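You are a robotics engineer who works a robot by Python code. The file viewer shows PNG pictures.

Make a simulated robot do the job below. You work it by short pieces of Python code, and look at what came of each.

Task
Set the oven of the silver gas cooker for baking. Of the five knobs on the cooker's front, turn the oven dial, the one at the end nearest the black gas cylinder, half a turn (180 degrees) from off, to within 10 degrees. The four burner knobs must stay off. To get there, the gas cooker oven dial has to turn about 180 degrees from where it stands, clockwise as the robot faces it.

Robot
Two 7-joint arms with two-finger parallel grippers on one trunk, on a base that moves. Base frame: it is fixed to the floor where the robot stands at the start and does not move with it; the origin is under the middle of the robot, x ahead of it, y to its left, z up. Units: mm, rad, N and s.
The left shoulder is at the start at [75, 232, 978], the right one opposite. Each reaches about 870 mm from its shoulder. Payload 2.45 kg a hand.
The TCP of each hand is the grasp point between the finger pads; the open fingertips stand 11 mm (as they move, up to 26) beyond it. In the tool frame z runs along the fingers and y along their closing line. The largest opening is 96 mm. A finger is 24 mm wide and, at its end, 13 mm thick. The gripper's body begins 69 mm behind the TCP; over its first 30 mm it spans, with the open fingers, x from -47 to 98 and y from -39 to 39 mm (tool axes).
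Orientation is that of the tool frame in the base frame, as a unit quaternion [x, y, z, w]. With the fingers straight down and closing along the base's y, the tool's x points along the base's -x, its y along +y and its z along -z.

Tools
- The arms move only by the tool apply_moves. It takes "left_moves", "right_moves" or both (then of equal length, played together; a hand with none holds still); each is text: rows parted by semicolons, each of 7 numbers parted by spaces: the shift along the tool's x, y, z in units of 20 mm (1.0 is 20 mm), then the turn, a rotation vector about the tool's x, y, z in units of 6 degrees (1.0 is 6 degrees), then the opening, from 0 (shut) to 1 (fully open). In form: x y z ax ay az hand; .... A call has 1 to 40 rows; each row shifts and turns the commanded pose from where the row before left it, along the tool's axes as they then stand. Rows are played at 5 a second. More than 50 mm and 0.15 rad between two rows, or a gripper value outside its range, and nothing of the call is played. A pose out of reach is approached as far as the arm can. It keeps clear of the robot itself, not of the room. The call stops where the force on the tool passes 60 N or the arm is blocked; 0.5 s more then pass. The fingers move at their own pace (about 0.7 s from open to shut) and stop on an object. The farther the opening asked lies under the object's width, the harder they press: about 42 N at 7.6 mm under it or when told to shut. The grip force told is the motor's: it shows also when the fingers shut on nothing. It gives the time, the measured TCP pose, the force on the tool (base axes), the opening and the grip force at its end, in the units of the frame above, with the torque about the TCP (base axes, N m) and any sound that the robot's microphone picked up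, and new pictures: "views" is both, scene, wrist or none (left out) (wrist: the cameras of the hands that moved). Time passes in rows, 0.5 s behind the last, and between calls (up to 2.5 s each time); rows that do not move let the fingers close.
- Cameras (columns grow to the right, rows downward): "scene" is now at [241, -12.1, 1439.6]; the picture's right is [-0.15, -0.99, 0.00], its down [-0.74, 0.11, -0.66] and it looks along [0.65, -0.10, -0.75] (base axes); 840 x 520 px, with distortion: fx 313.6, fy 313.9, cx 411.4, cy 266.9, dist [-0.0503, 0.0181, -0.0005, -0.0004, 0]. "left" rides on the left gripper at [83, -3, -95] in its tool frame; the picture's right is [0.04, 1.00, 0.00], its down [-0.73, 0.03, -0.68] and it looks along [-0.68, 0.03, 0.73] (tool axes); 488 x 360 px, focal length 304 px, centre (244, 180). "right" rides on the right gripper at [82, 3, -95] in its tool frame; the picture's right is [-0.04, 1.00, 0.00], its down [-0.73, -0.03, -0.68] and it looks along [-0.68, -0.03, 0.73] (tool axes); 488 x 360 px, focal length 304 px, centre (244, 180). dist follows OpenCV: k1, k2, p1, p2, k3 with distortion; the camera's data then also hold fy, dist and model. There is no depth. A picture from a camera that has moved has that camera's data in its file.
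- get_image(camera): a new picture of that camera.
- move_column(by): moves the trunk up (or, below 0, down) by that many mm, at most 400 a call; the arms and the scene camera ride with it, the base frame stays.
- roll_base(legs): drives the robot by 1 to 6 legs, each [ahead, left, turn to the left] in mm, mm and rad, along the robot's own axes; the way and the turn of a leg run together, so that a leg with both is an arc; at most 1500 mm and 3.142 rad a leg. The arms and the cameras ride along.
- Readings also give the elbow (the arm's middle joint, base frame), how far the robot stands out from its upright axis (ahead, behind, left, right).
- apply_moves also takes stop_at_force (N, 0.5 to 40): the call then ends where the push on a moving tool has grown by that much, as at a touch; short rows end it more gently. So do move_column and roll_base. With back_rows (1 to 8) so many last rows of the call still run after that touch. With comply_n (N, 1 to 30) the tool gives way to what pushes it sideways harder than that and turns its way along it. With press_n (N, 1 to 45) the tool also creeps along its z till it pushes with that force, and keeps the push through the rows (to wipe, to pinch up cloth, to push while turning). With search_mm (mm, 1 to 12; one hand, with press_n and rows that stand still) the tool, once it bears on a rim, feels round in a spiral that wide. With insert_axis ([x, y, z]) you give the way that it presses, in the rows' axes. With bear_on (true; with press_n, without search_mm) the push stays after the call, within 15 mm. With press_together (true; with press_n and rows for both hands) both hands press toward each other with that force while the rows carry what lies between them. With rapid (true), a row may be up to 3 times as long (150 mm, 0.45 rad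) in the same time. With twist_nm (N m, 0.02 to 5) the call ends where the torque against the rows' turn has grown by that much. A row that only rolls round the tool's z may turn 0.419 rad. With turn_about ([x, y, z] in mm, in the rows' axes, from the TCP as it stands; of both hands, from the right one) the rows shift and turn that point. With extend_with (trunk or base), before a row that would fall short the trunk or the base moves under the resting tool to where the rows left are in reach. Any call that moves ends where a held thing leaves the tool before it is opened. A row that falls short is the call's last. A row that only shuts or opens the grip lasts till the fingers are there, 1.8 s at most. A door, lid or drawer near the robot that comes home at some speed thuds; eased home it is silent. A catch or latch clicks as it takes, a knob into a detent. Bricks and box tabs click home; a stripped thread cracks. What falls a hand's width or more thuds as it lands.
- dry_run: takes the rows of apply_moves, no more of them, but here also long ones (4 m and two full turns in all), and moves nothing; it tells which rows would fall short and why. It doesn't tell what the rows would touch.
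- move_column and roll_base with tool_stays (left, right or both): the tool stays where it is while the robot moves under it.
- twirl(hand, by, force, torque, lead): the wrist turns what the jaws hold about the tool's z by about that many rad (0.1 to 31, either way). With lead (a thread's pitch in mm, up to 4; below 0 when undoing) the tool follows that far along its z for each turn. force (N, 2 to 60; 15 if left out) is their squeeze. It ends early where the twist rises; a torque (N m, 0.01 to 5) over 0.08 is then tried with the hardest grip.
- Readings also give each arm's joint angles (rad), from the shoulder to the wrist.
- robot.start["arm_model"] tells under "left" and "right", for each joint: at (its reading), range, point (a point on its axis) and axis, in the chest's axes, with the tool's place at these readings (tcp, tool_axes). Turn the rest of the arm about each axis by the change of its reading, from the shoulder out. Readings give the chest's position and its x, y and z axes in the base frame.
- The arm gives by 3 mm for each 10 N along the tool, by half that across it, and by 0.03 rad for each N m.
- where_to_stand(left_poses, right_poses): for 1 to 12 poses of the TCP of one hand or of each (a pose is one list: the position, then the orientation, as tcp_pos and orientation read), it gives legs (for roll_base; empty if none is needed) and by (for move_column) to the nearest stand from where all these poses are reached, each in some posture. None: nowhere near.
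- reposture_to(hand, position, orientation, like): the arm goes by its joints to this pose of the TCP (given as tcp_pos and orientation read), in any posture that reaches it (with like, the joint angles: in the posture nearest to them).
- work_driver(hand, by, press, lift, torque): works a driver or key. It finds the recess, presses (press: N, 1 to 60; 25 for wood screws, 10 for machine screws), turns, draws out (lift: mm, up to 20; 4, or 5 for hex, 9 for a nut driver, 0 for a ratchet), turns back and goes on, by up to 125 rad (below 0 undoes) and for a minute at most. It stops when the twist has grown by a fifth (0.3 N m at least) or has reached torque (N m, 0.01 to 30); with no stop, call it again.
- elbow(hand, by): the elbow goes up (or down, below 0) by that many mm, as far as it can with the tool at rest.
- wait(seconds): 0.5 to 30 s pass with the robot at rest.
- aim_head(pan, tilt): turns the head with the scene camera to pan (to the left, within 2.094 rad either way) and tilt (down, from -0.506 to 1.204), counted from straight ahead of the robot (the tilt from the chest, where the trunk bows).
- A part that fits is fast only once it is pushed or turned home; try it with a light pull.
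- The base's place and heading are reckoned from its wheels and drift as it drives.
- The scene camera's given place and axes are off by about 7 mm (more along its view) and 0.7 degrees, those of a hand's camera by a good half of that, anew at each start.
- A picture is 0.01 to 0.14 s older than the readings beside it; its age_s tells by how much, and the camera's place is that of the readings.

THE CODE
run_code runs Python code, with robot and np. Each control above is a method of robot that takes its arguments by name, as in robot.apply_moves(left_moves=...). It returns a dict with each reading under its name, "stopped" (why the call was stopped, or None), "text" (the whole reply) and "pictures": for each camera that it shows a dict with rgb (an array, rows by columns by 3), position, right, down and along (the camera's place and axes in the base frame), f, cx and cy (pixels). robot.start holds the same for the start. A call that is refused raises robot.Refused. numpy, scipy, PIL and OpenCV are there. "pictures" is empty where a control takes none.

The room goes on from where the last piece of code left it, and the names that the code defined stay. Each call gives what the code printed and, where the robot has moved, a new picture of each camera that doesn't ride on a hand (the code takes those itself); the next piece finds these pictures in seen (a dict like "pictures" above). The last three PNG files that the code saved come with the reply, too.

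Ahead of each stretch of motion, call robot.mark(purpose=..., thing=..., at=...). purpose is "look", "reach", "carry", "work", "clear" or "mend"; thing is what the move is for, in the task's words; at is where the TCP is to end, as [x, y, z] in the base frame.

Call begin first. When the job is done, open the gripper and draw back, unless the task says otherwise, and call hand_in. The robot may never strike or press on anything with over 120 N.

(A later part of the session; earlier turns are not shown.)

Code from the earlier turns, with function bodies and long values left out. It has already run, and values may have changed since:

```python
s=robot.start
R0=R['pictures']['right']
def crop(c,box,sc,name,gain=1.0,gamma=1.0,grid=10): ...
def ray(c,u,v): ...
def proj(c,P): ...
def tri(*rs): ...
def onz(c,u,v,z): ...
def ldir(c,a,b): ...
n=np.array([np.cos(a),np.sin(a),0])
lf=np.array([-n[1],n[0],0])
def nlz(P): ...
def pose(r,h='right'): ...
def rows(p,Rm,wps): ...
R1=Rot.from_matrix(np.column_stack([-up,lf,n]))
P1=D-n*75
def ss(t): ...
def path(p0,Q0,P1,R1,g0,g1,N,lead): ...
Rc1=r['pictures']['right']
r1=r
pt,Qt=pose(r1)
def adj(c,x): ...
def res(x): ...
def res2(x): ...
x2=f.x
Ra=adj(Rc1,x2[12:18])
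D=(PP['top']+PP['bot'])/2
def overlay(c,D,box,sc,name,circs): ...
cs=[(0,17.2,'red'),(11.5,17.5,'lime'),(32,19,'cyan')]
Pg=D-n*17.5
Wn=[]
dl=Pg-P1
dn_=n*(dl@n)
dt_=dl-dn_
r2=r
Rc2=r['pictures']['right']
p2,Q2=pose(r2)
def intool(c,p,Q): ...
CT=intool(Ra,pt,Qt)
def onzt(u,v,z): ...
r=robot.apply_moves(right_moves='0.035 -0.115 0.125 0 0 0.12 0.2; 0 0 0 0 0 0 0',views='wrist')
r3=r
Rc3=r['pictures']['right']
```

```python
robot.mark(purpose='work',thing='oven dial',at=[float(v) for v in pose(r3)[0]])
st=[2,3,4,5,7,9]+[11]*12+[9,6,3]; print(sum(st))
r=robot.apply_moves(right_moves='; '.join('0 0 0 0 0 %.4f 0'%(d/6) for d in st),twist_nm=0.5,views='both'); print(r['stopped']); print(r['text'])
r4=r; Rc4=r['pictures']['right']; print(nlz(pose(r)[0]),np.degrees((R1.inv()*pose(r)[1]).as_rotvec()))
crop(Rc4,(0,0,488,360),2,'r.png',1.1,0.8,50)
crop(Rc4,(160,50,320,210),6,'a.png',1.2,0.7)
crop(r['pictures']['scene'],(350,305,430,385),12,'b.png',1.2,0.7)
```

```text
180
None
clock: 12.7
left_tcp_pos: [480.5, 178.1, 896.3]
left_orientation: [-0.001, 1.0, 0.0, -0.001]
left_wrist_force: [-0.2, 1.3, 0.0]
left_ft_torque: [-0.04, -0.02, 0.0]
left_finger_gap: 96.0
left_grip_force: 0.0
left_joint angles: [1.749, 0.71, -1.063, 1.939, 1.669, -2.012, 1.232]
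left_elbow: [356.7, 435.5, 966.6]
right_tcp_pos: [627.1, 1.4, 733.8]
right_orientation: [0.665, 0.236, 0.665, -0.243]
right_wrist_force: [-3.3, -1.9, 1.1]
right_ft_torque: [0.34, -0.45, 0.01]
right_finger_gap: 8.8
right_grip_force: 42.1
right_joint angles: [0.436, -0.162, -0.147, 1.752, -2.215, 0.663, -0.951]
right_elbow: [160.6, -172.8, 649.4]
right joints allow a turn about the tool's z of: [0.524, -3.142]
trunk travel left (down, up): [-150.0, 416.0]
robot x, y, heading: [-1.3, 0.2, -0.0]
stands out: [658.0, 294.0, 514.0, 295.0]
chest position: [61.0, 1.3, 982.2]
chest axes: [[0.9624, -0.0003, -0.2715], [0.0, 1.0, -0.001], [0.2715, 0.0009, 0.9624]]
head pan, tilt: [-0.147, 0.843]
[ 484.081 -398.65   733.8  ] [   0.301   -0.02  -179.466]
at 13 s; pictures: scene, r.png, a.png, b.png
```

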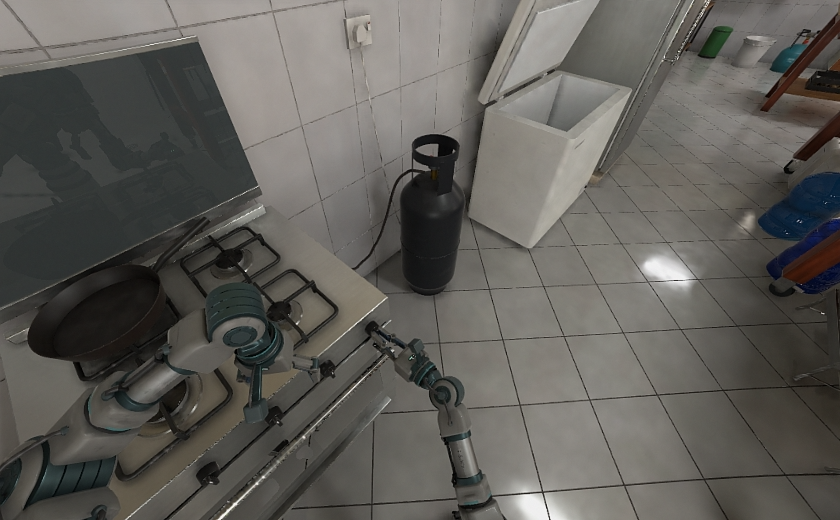

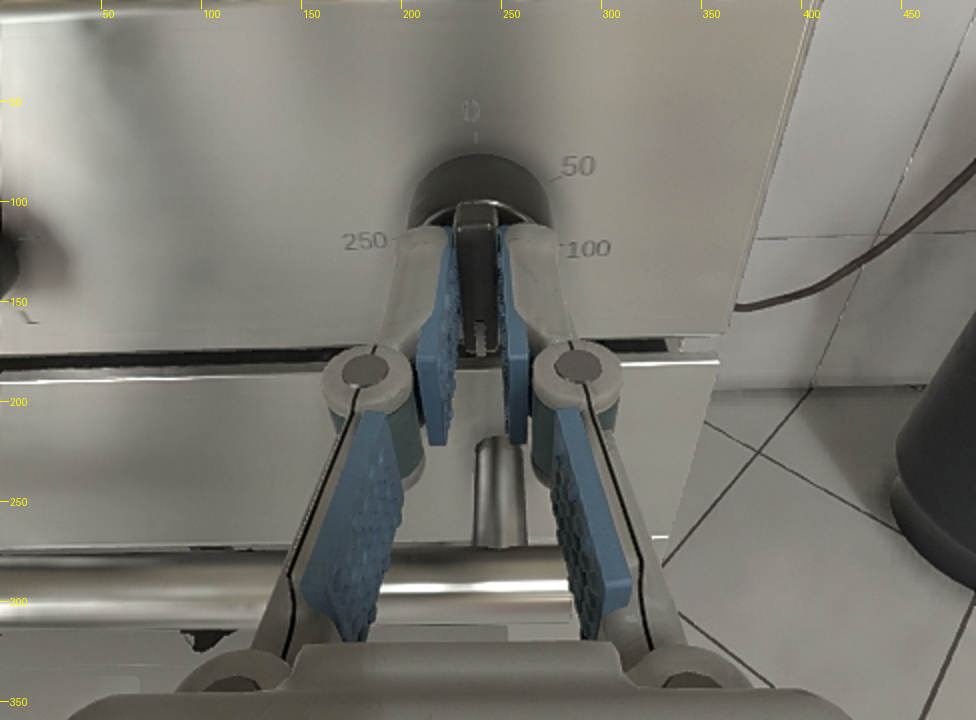

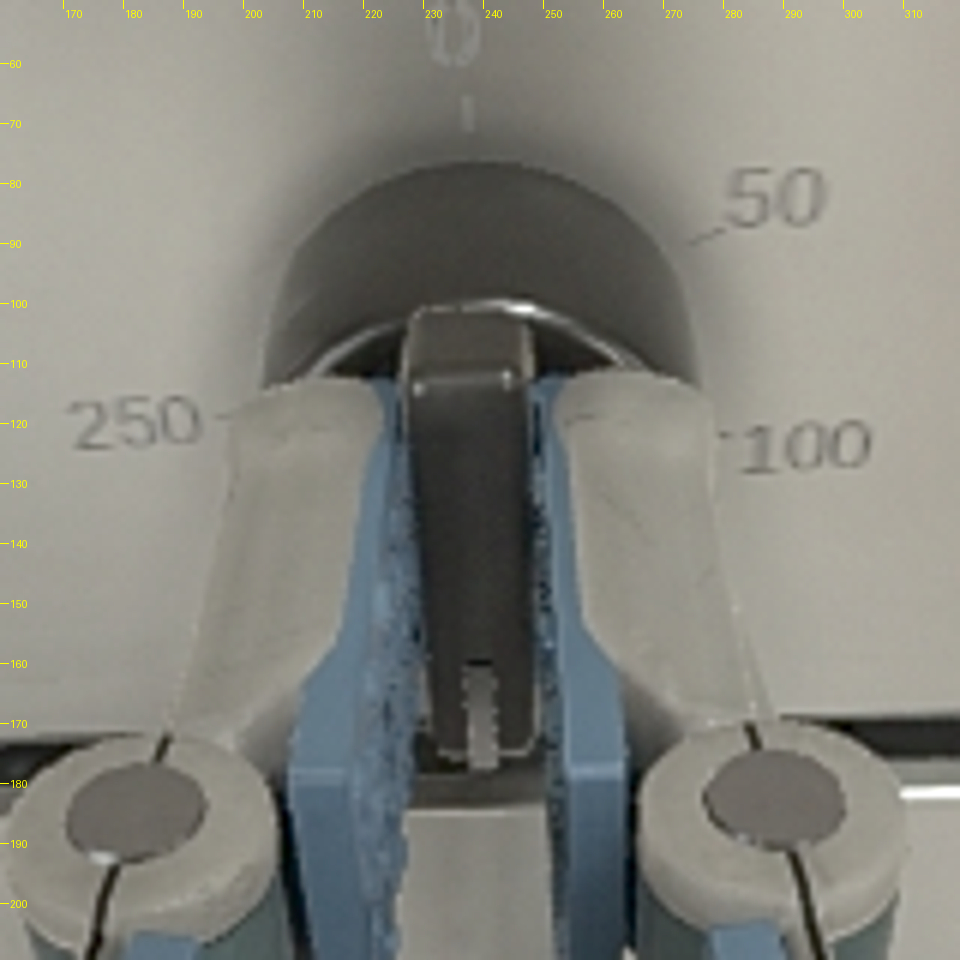

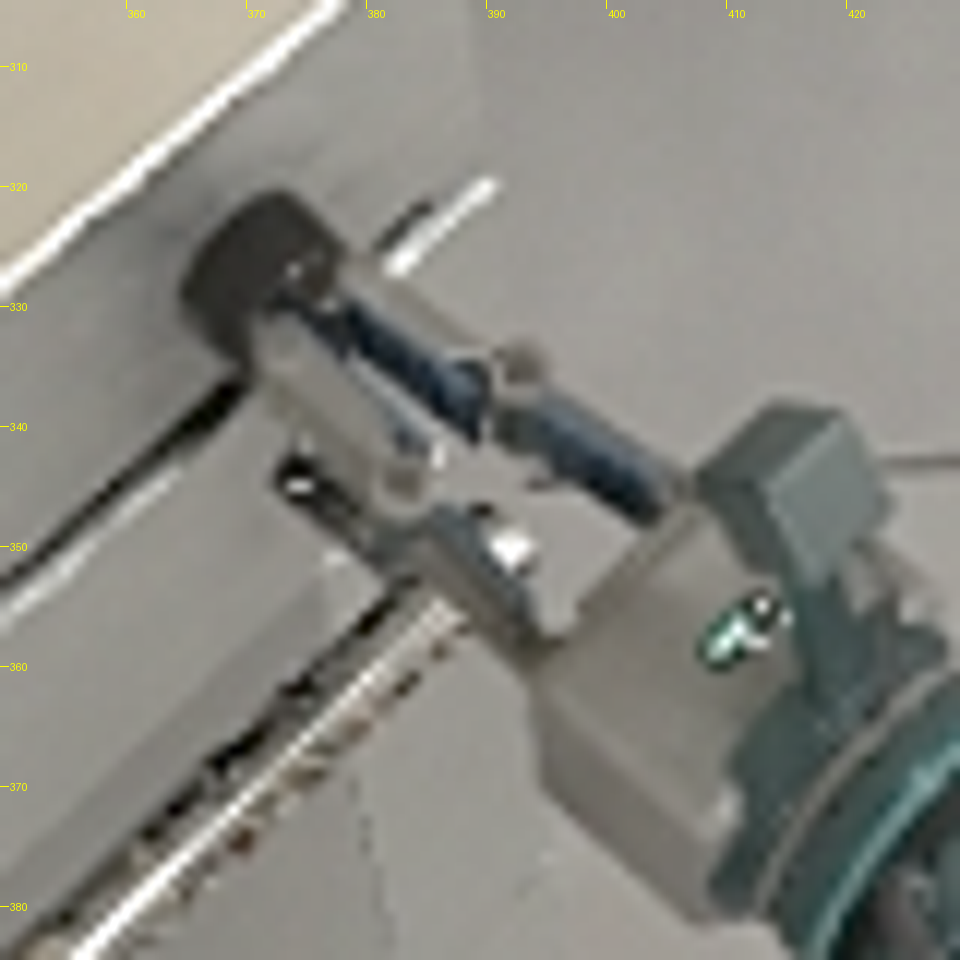

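```python
txt='0 0 0 0 0 0 0.3; 0 0 -0.4 0 0 0 0.5; 0 0 -0.9 0 0 0 0.75; 0 0 -1.3 0 0 0 1; 0 0 -1.4 0 0 0 1; 0 0 -1.0 0 0 0 1; 0 0 -0.5 0 0 0 1'
dr=robot.dry_run(right_moves=txt)['text']; print(dr)
if 'every row is in reach' in dr:
    robot.mark(purpose='clear',thing='oven dial',at=[float(v) for v in pose(r4)[0]-n*110])
    r=robot.apply_moves(right_moves=txt,views='both'); print(r['stopped']); print(r['text'])
    r5=r; Rc5=r['pictures']['right']
    crop(Rc5,(0,0,488,360),2,'r.png',1.1,0.8,50)
    u,v=proj(Rc5,D).astype(int)
    crop(Rc5,(u-55,max(0,v-55),u+55,v+45),9,'a.png',1.2,0.7)
    L5=robot.get_image(camera='left')['pictures']['left']; crop(L5,(0,0,488,360),2,'l.png',1.1,0.8,50)
```

```text
every row is in reach
None
clock: 15.8
left_tcp_pos: [480.8, 178.2, 896.5]
left_orientation: [-0.001, 1.0, 0.0, -0.001]
left_wrist_force: [0.2, -0.1, -1.3]
left_ft_torque: [-0.01, 0.02, -0.03]
left_finger_gap: 96.0
left_grip_force: 0.0
left_joint angles: [1.751, 0.71, -1.063, 1.939, 1.669, -2.012, 1.232]
left_elbow: [356.7, 435.5, 966.6]
right_tcp_pos: [543.2, -68.7, 732.1]
right_orientation: [0.668, 0.235, 0.663, -0.243]
right_wrist_force: [-0.6, 0.0, -0.1]
right_ft_torque: [0.0, 0.03, 0.03]
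right_finger_gap: 95.6
right_grip_force: 0.1
right_joint angles: [0.194, -0.023, -0.08, 2.065, -2.117, 0.737, -0.909]
right_elbow: [80.1, -223.5, 637.9]
right joints allow a turn about the tool's z of: [1.047, -3.316]
trunk travel left (down, up): [-150.0, 417.0]
robot x, y, heading: [-1.3, 0.2, -0.0]
stands out: [590.0, 294.0, 513.0, 289.0]
chest position: [61.2, 1.3, 982.2]
chest axes: [[0.9624, -0.0003, -0.2717], [0.0, 1.0, -0.0009], [0.2717, 0.0008, 0.9624]]
head pan, tilt: [-0.147, 0.843]
at 16 s; pictures: scene, r.png, a.png, l.png
```

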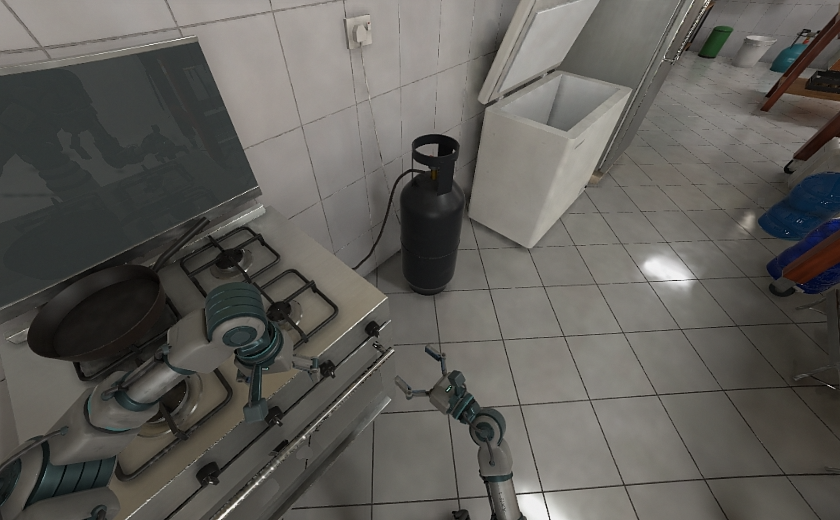

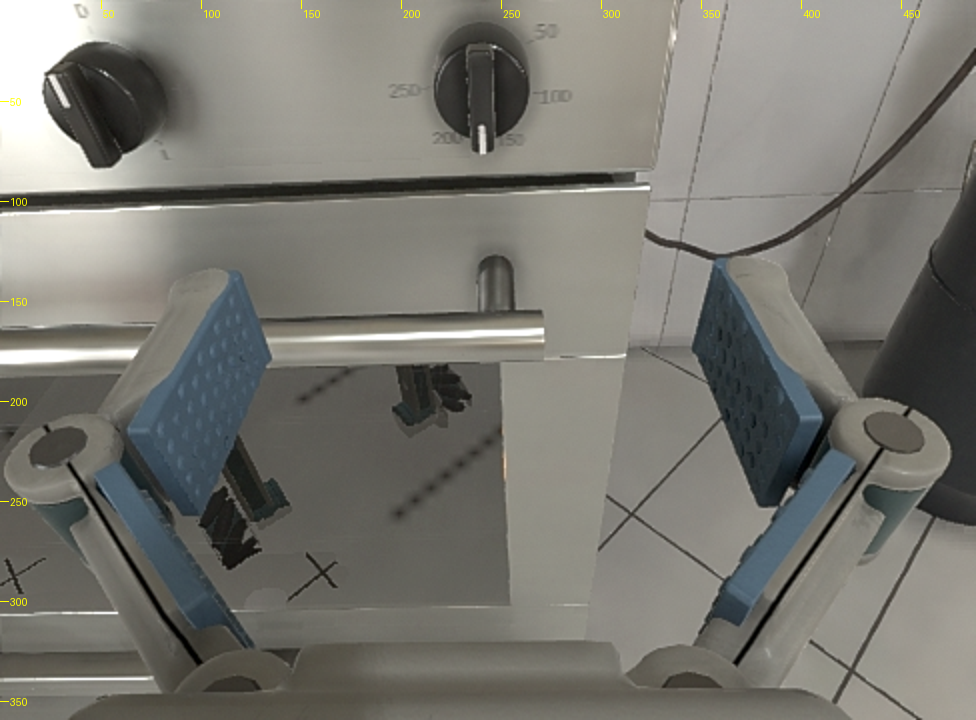

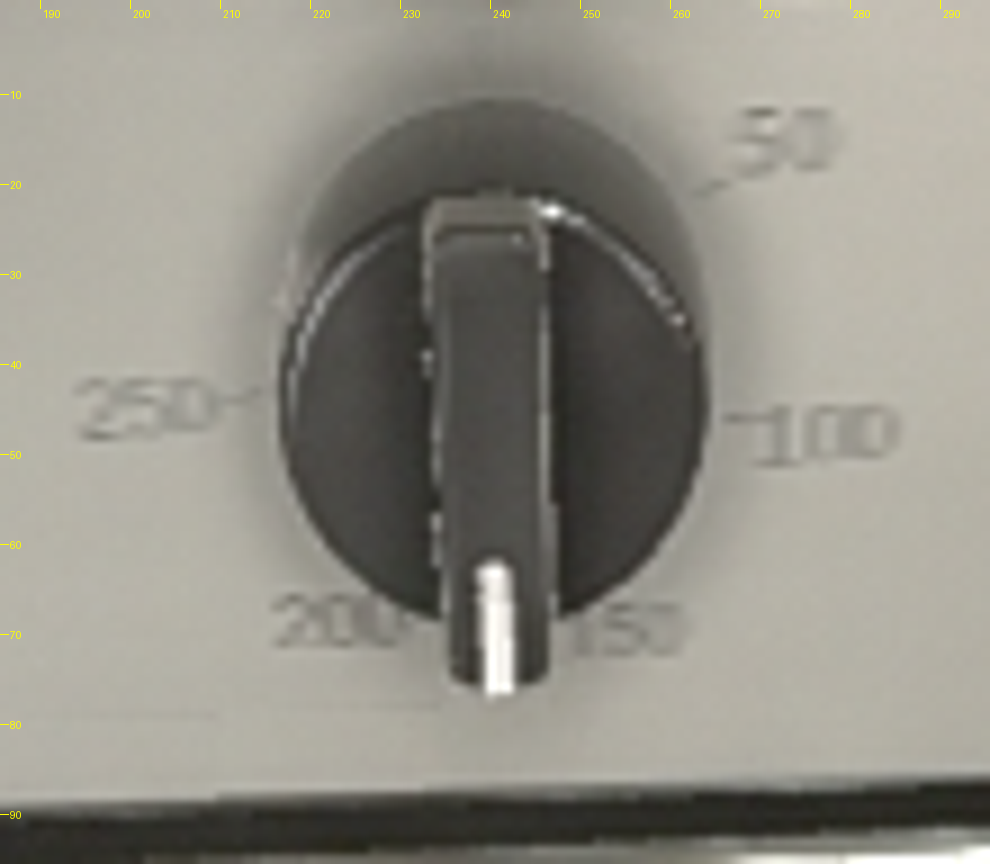

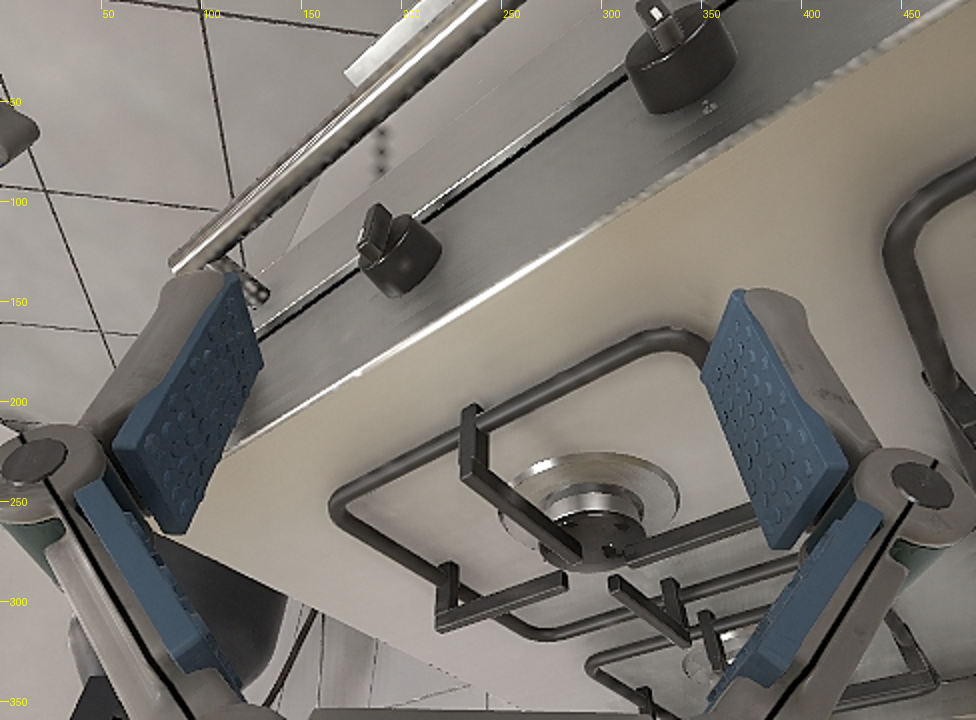

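```python
def ang(c,tail,tip):
    c=adj(c,x2[12:18]); o=[]
    for uv in(tail,tip):
        oo,d=ray(c,*uv); o.append(oo+d*((D-oo)@n)/(d@n))
    v=o[1]-o[0]; return np.degrees(np.arctan2(-v@lf,v[2]))%360
print('before',ang(Rc1,(250.2,76.5),(251.2,131.3)),'after',ang(Rc5,(239.5,25),(241,75.5)),'burner',ang(Rc5,(26,35),(51.5,82.5)))
```

```text
before 0.04237292704560772 after 181.33209010304938 burner 178.04113992201445
at 16 s; pictures: none, as the robot has not moved
```

Request:
hand_in()

```text
Handed in.
```

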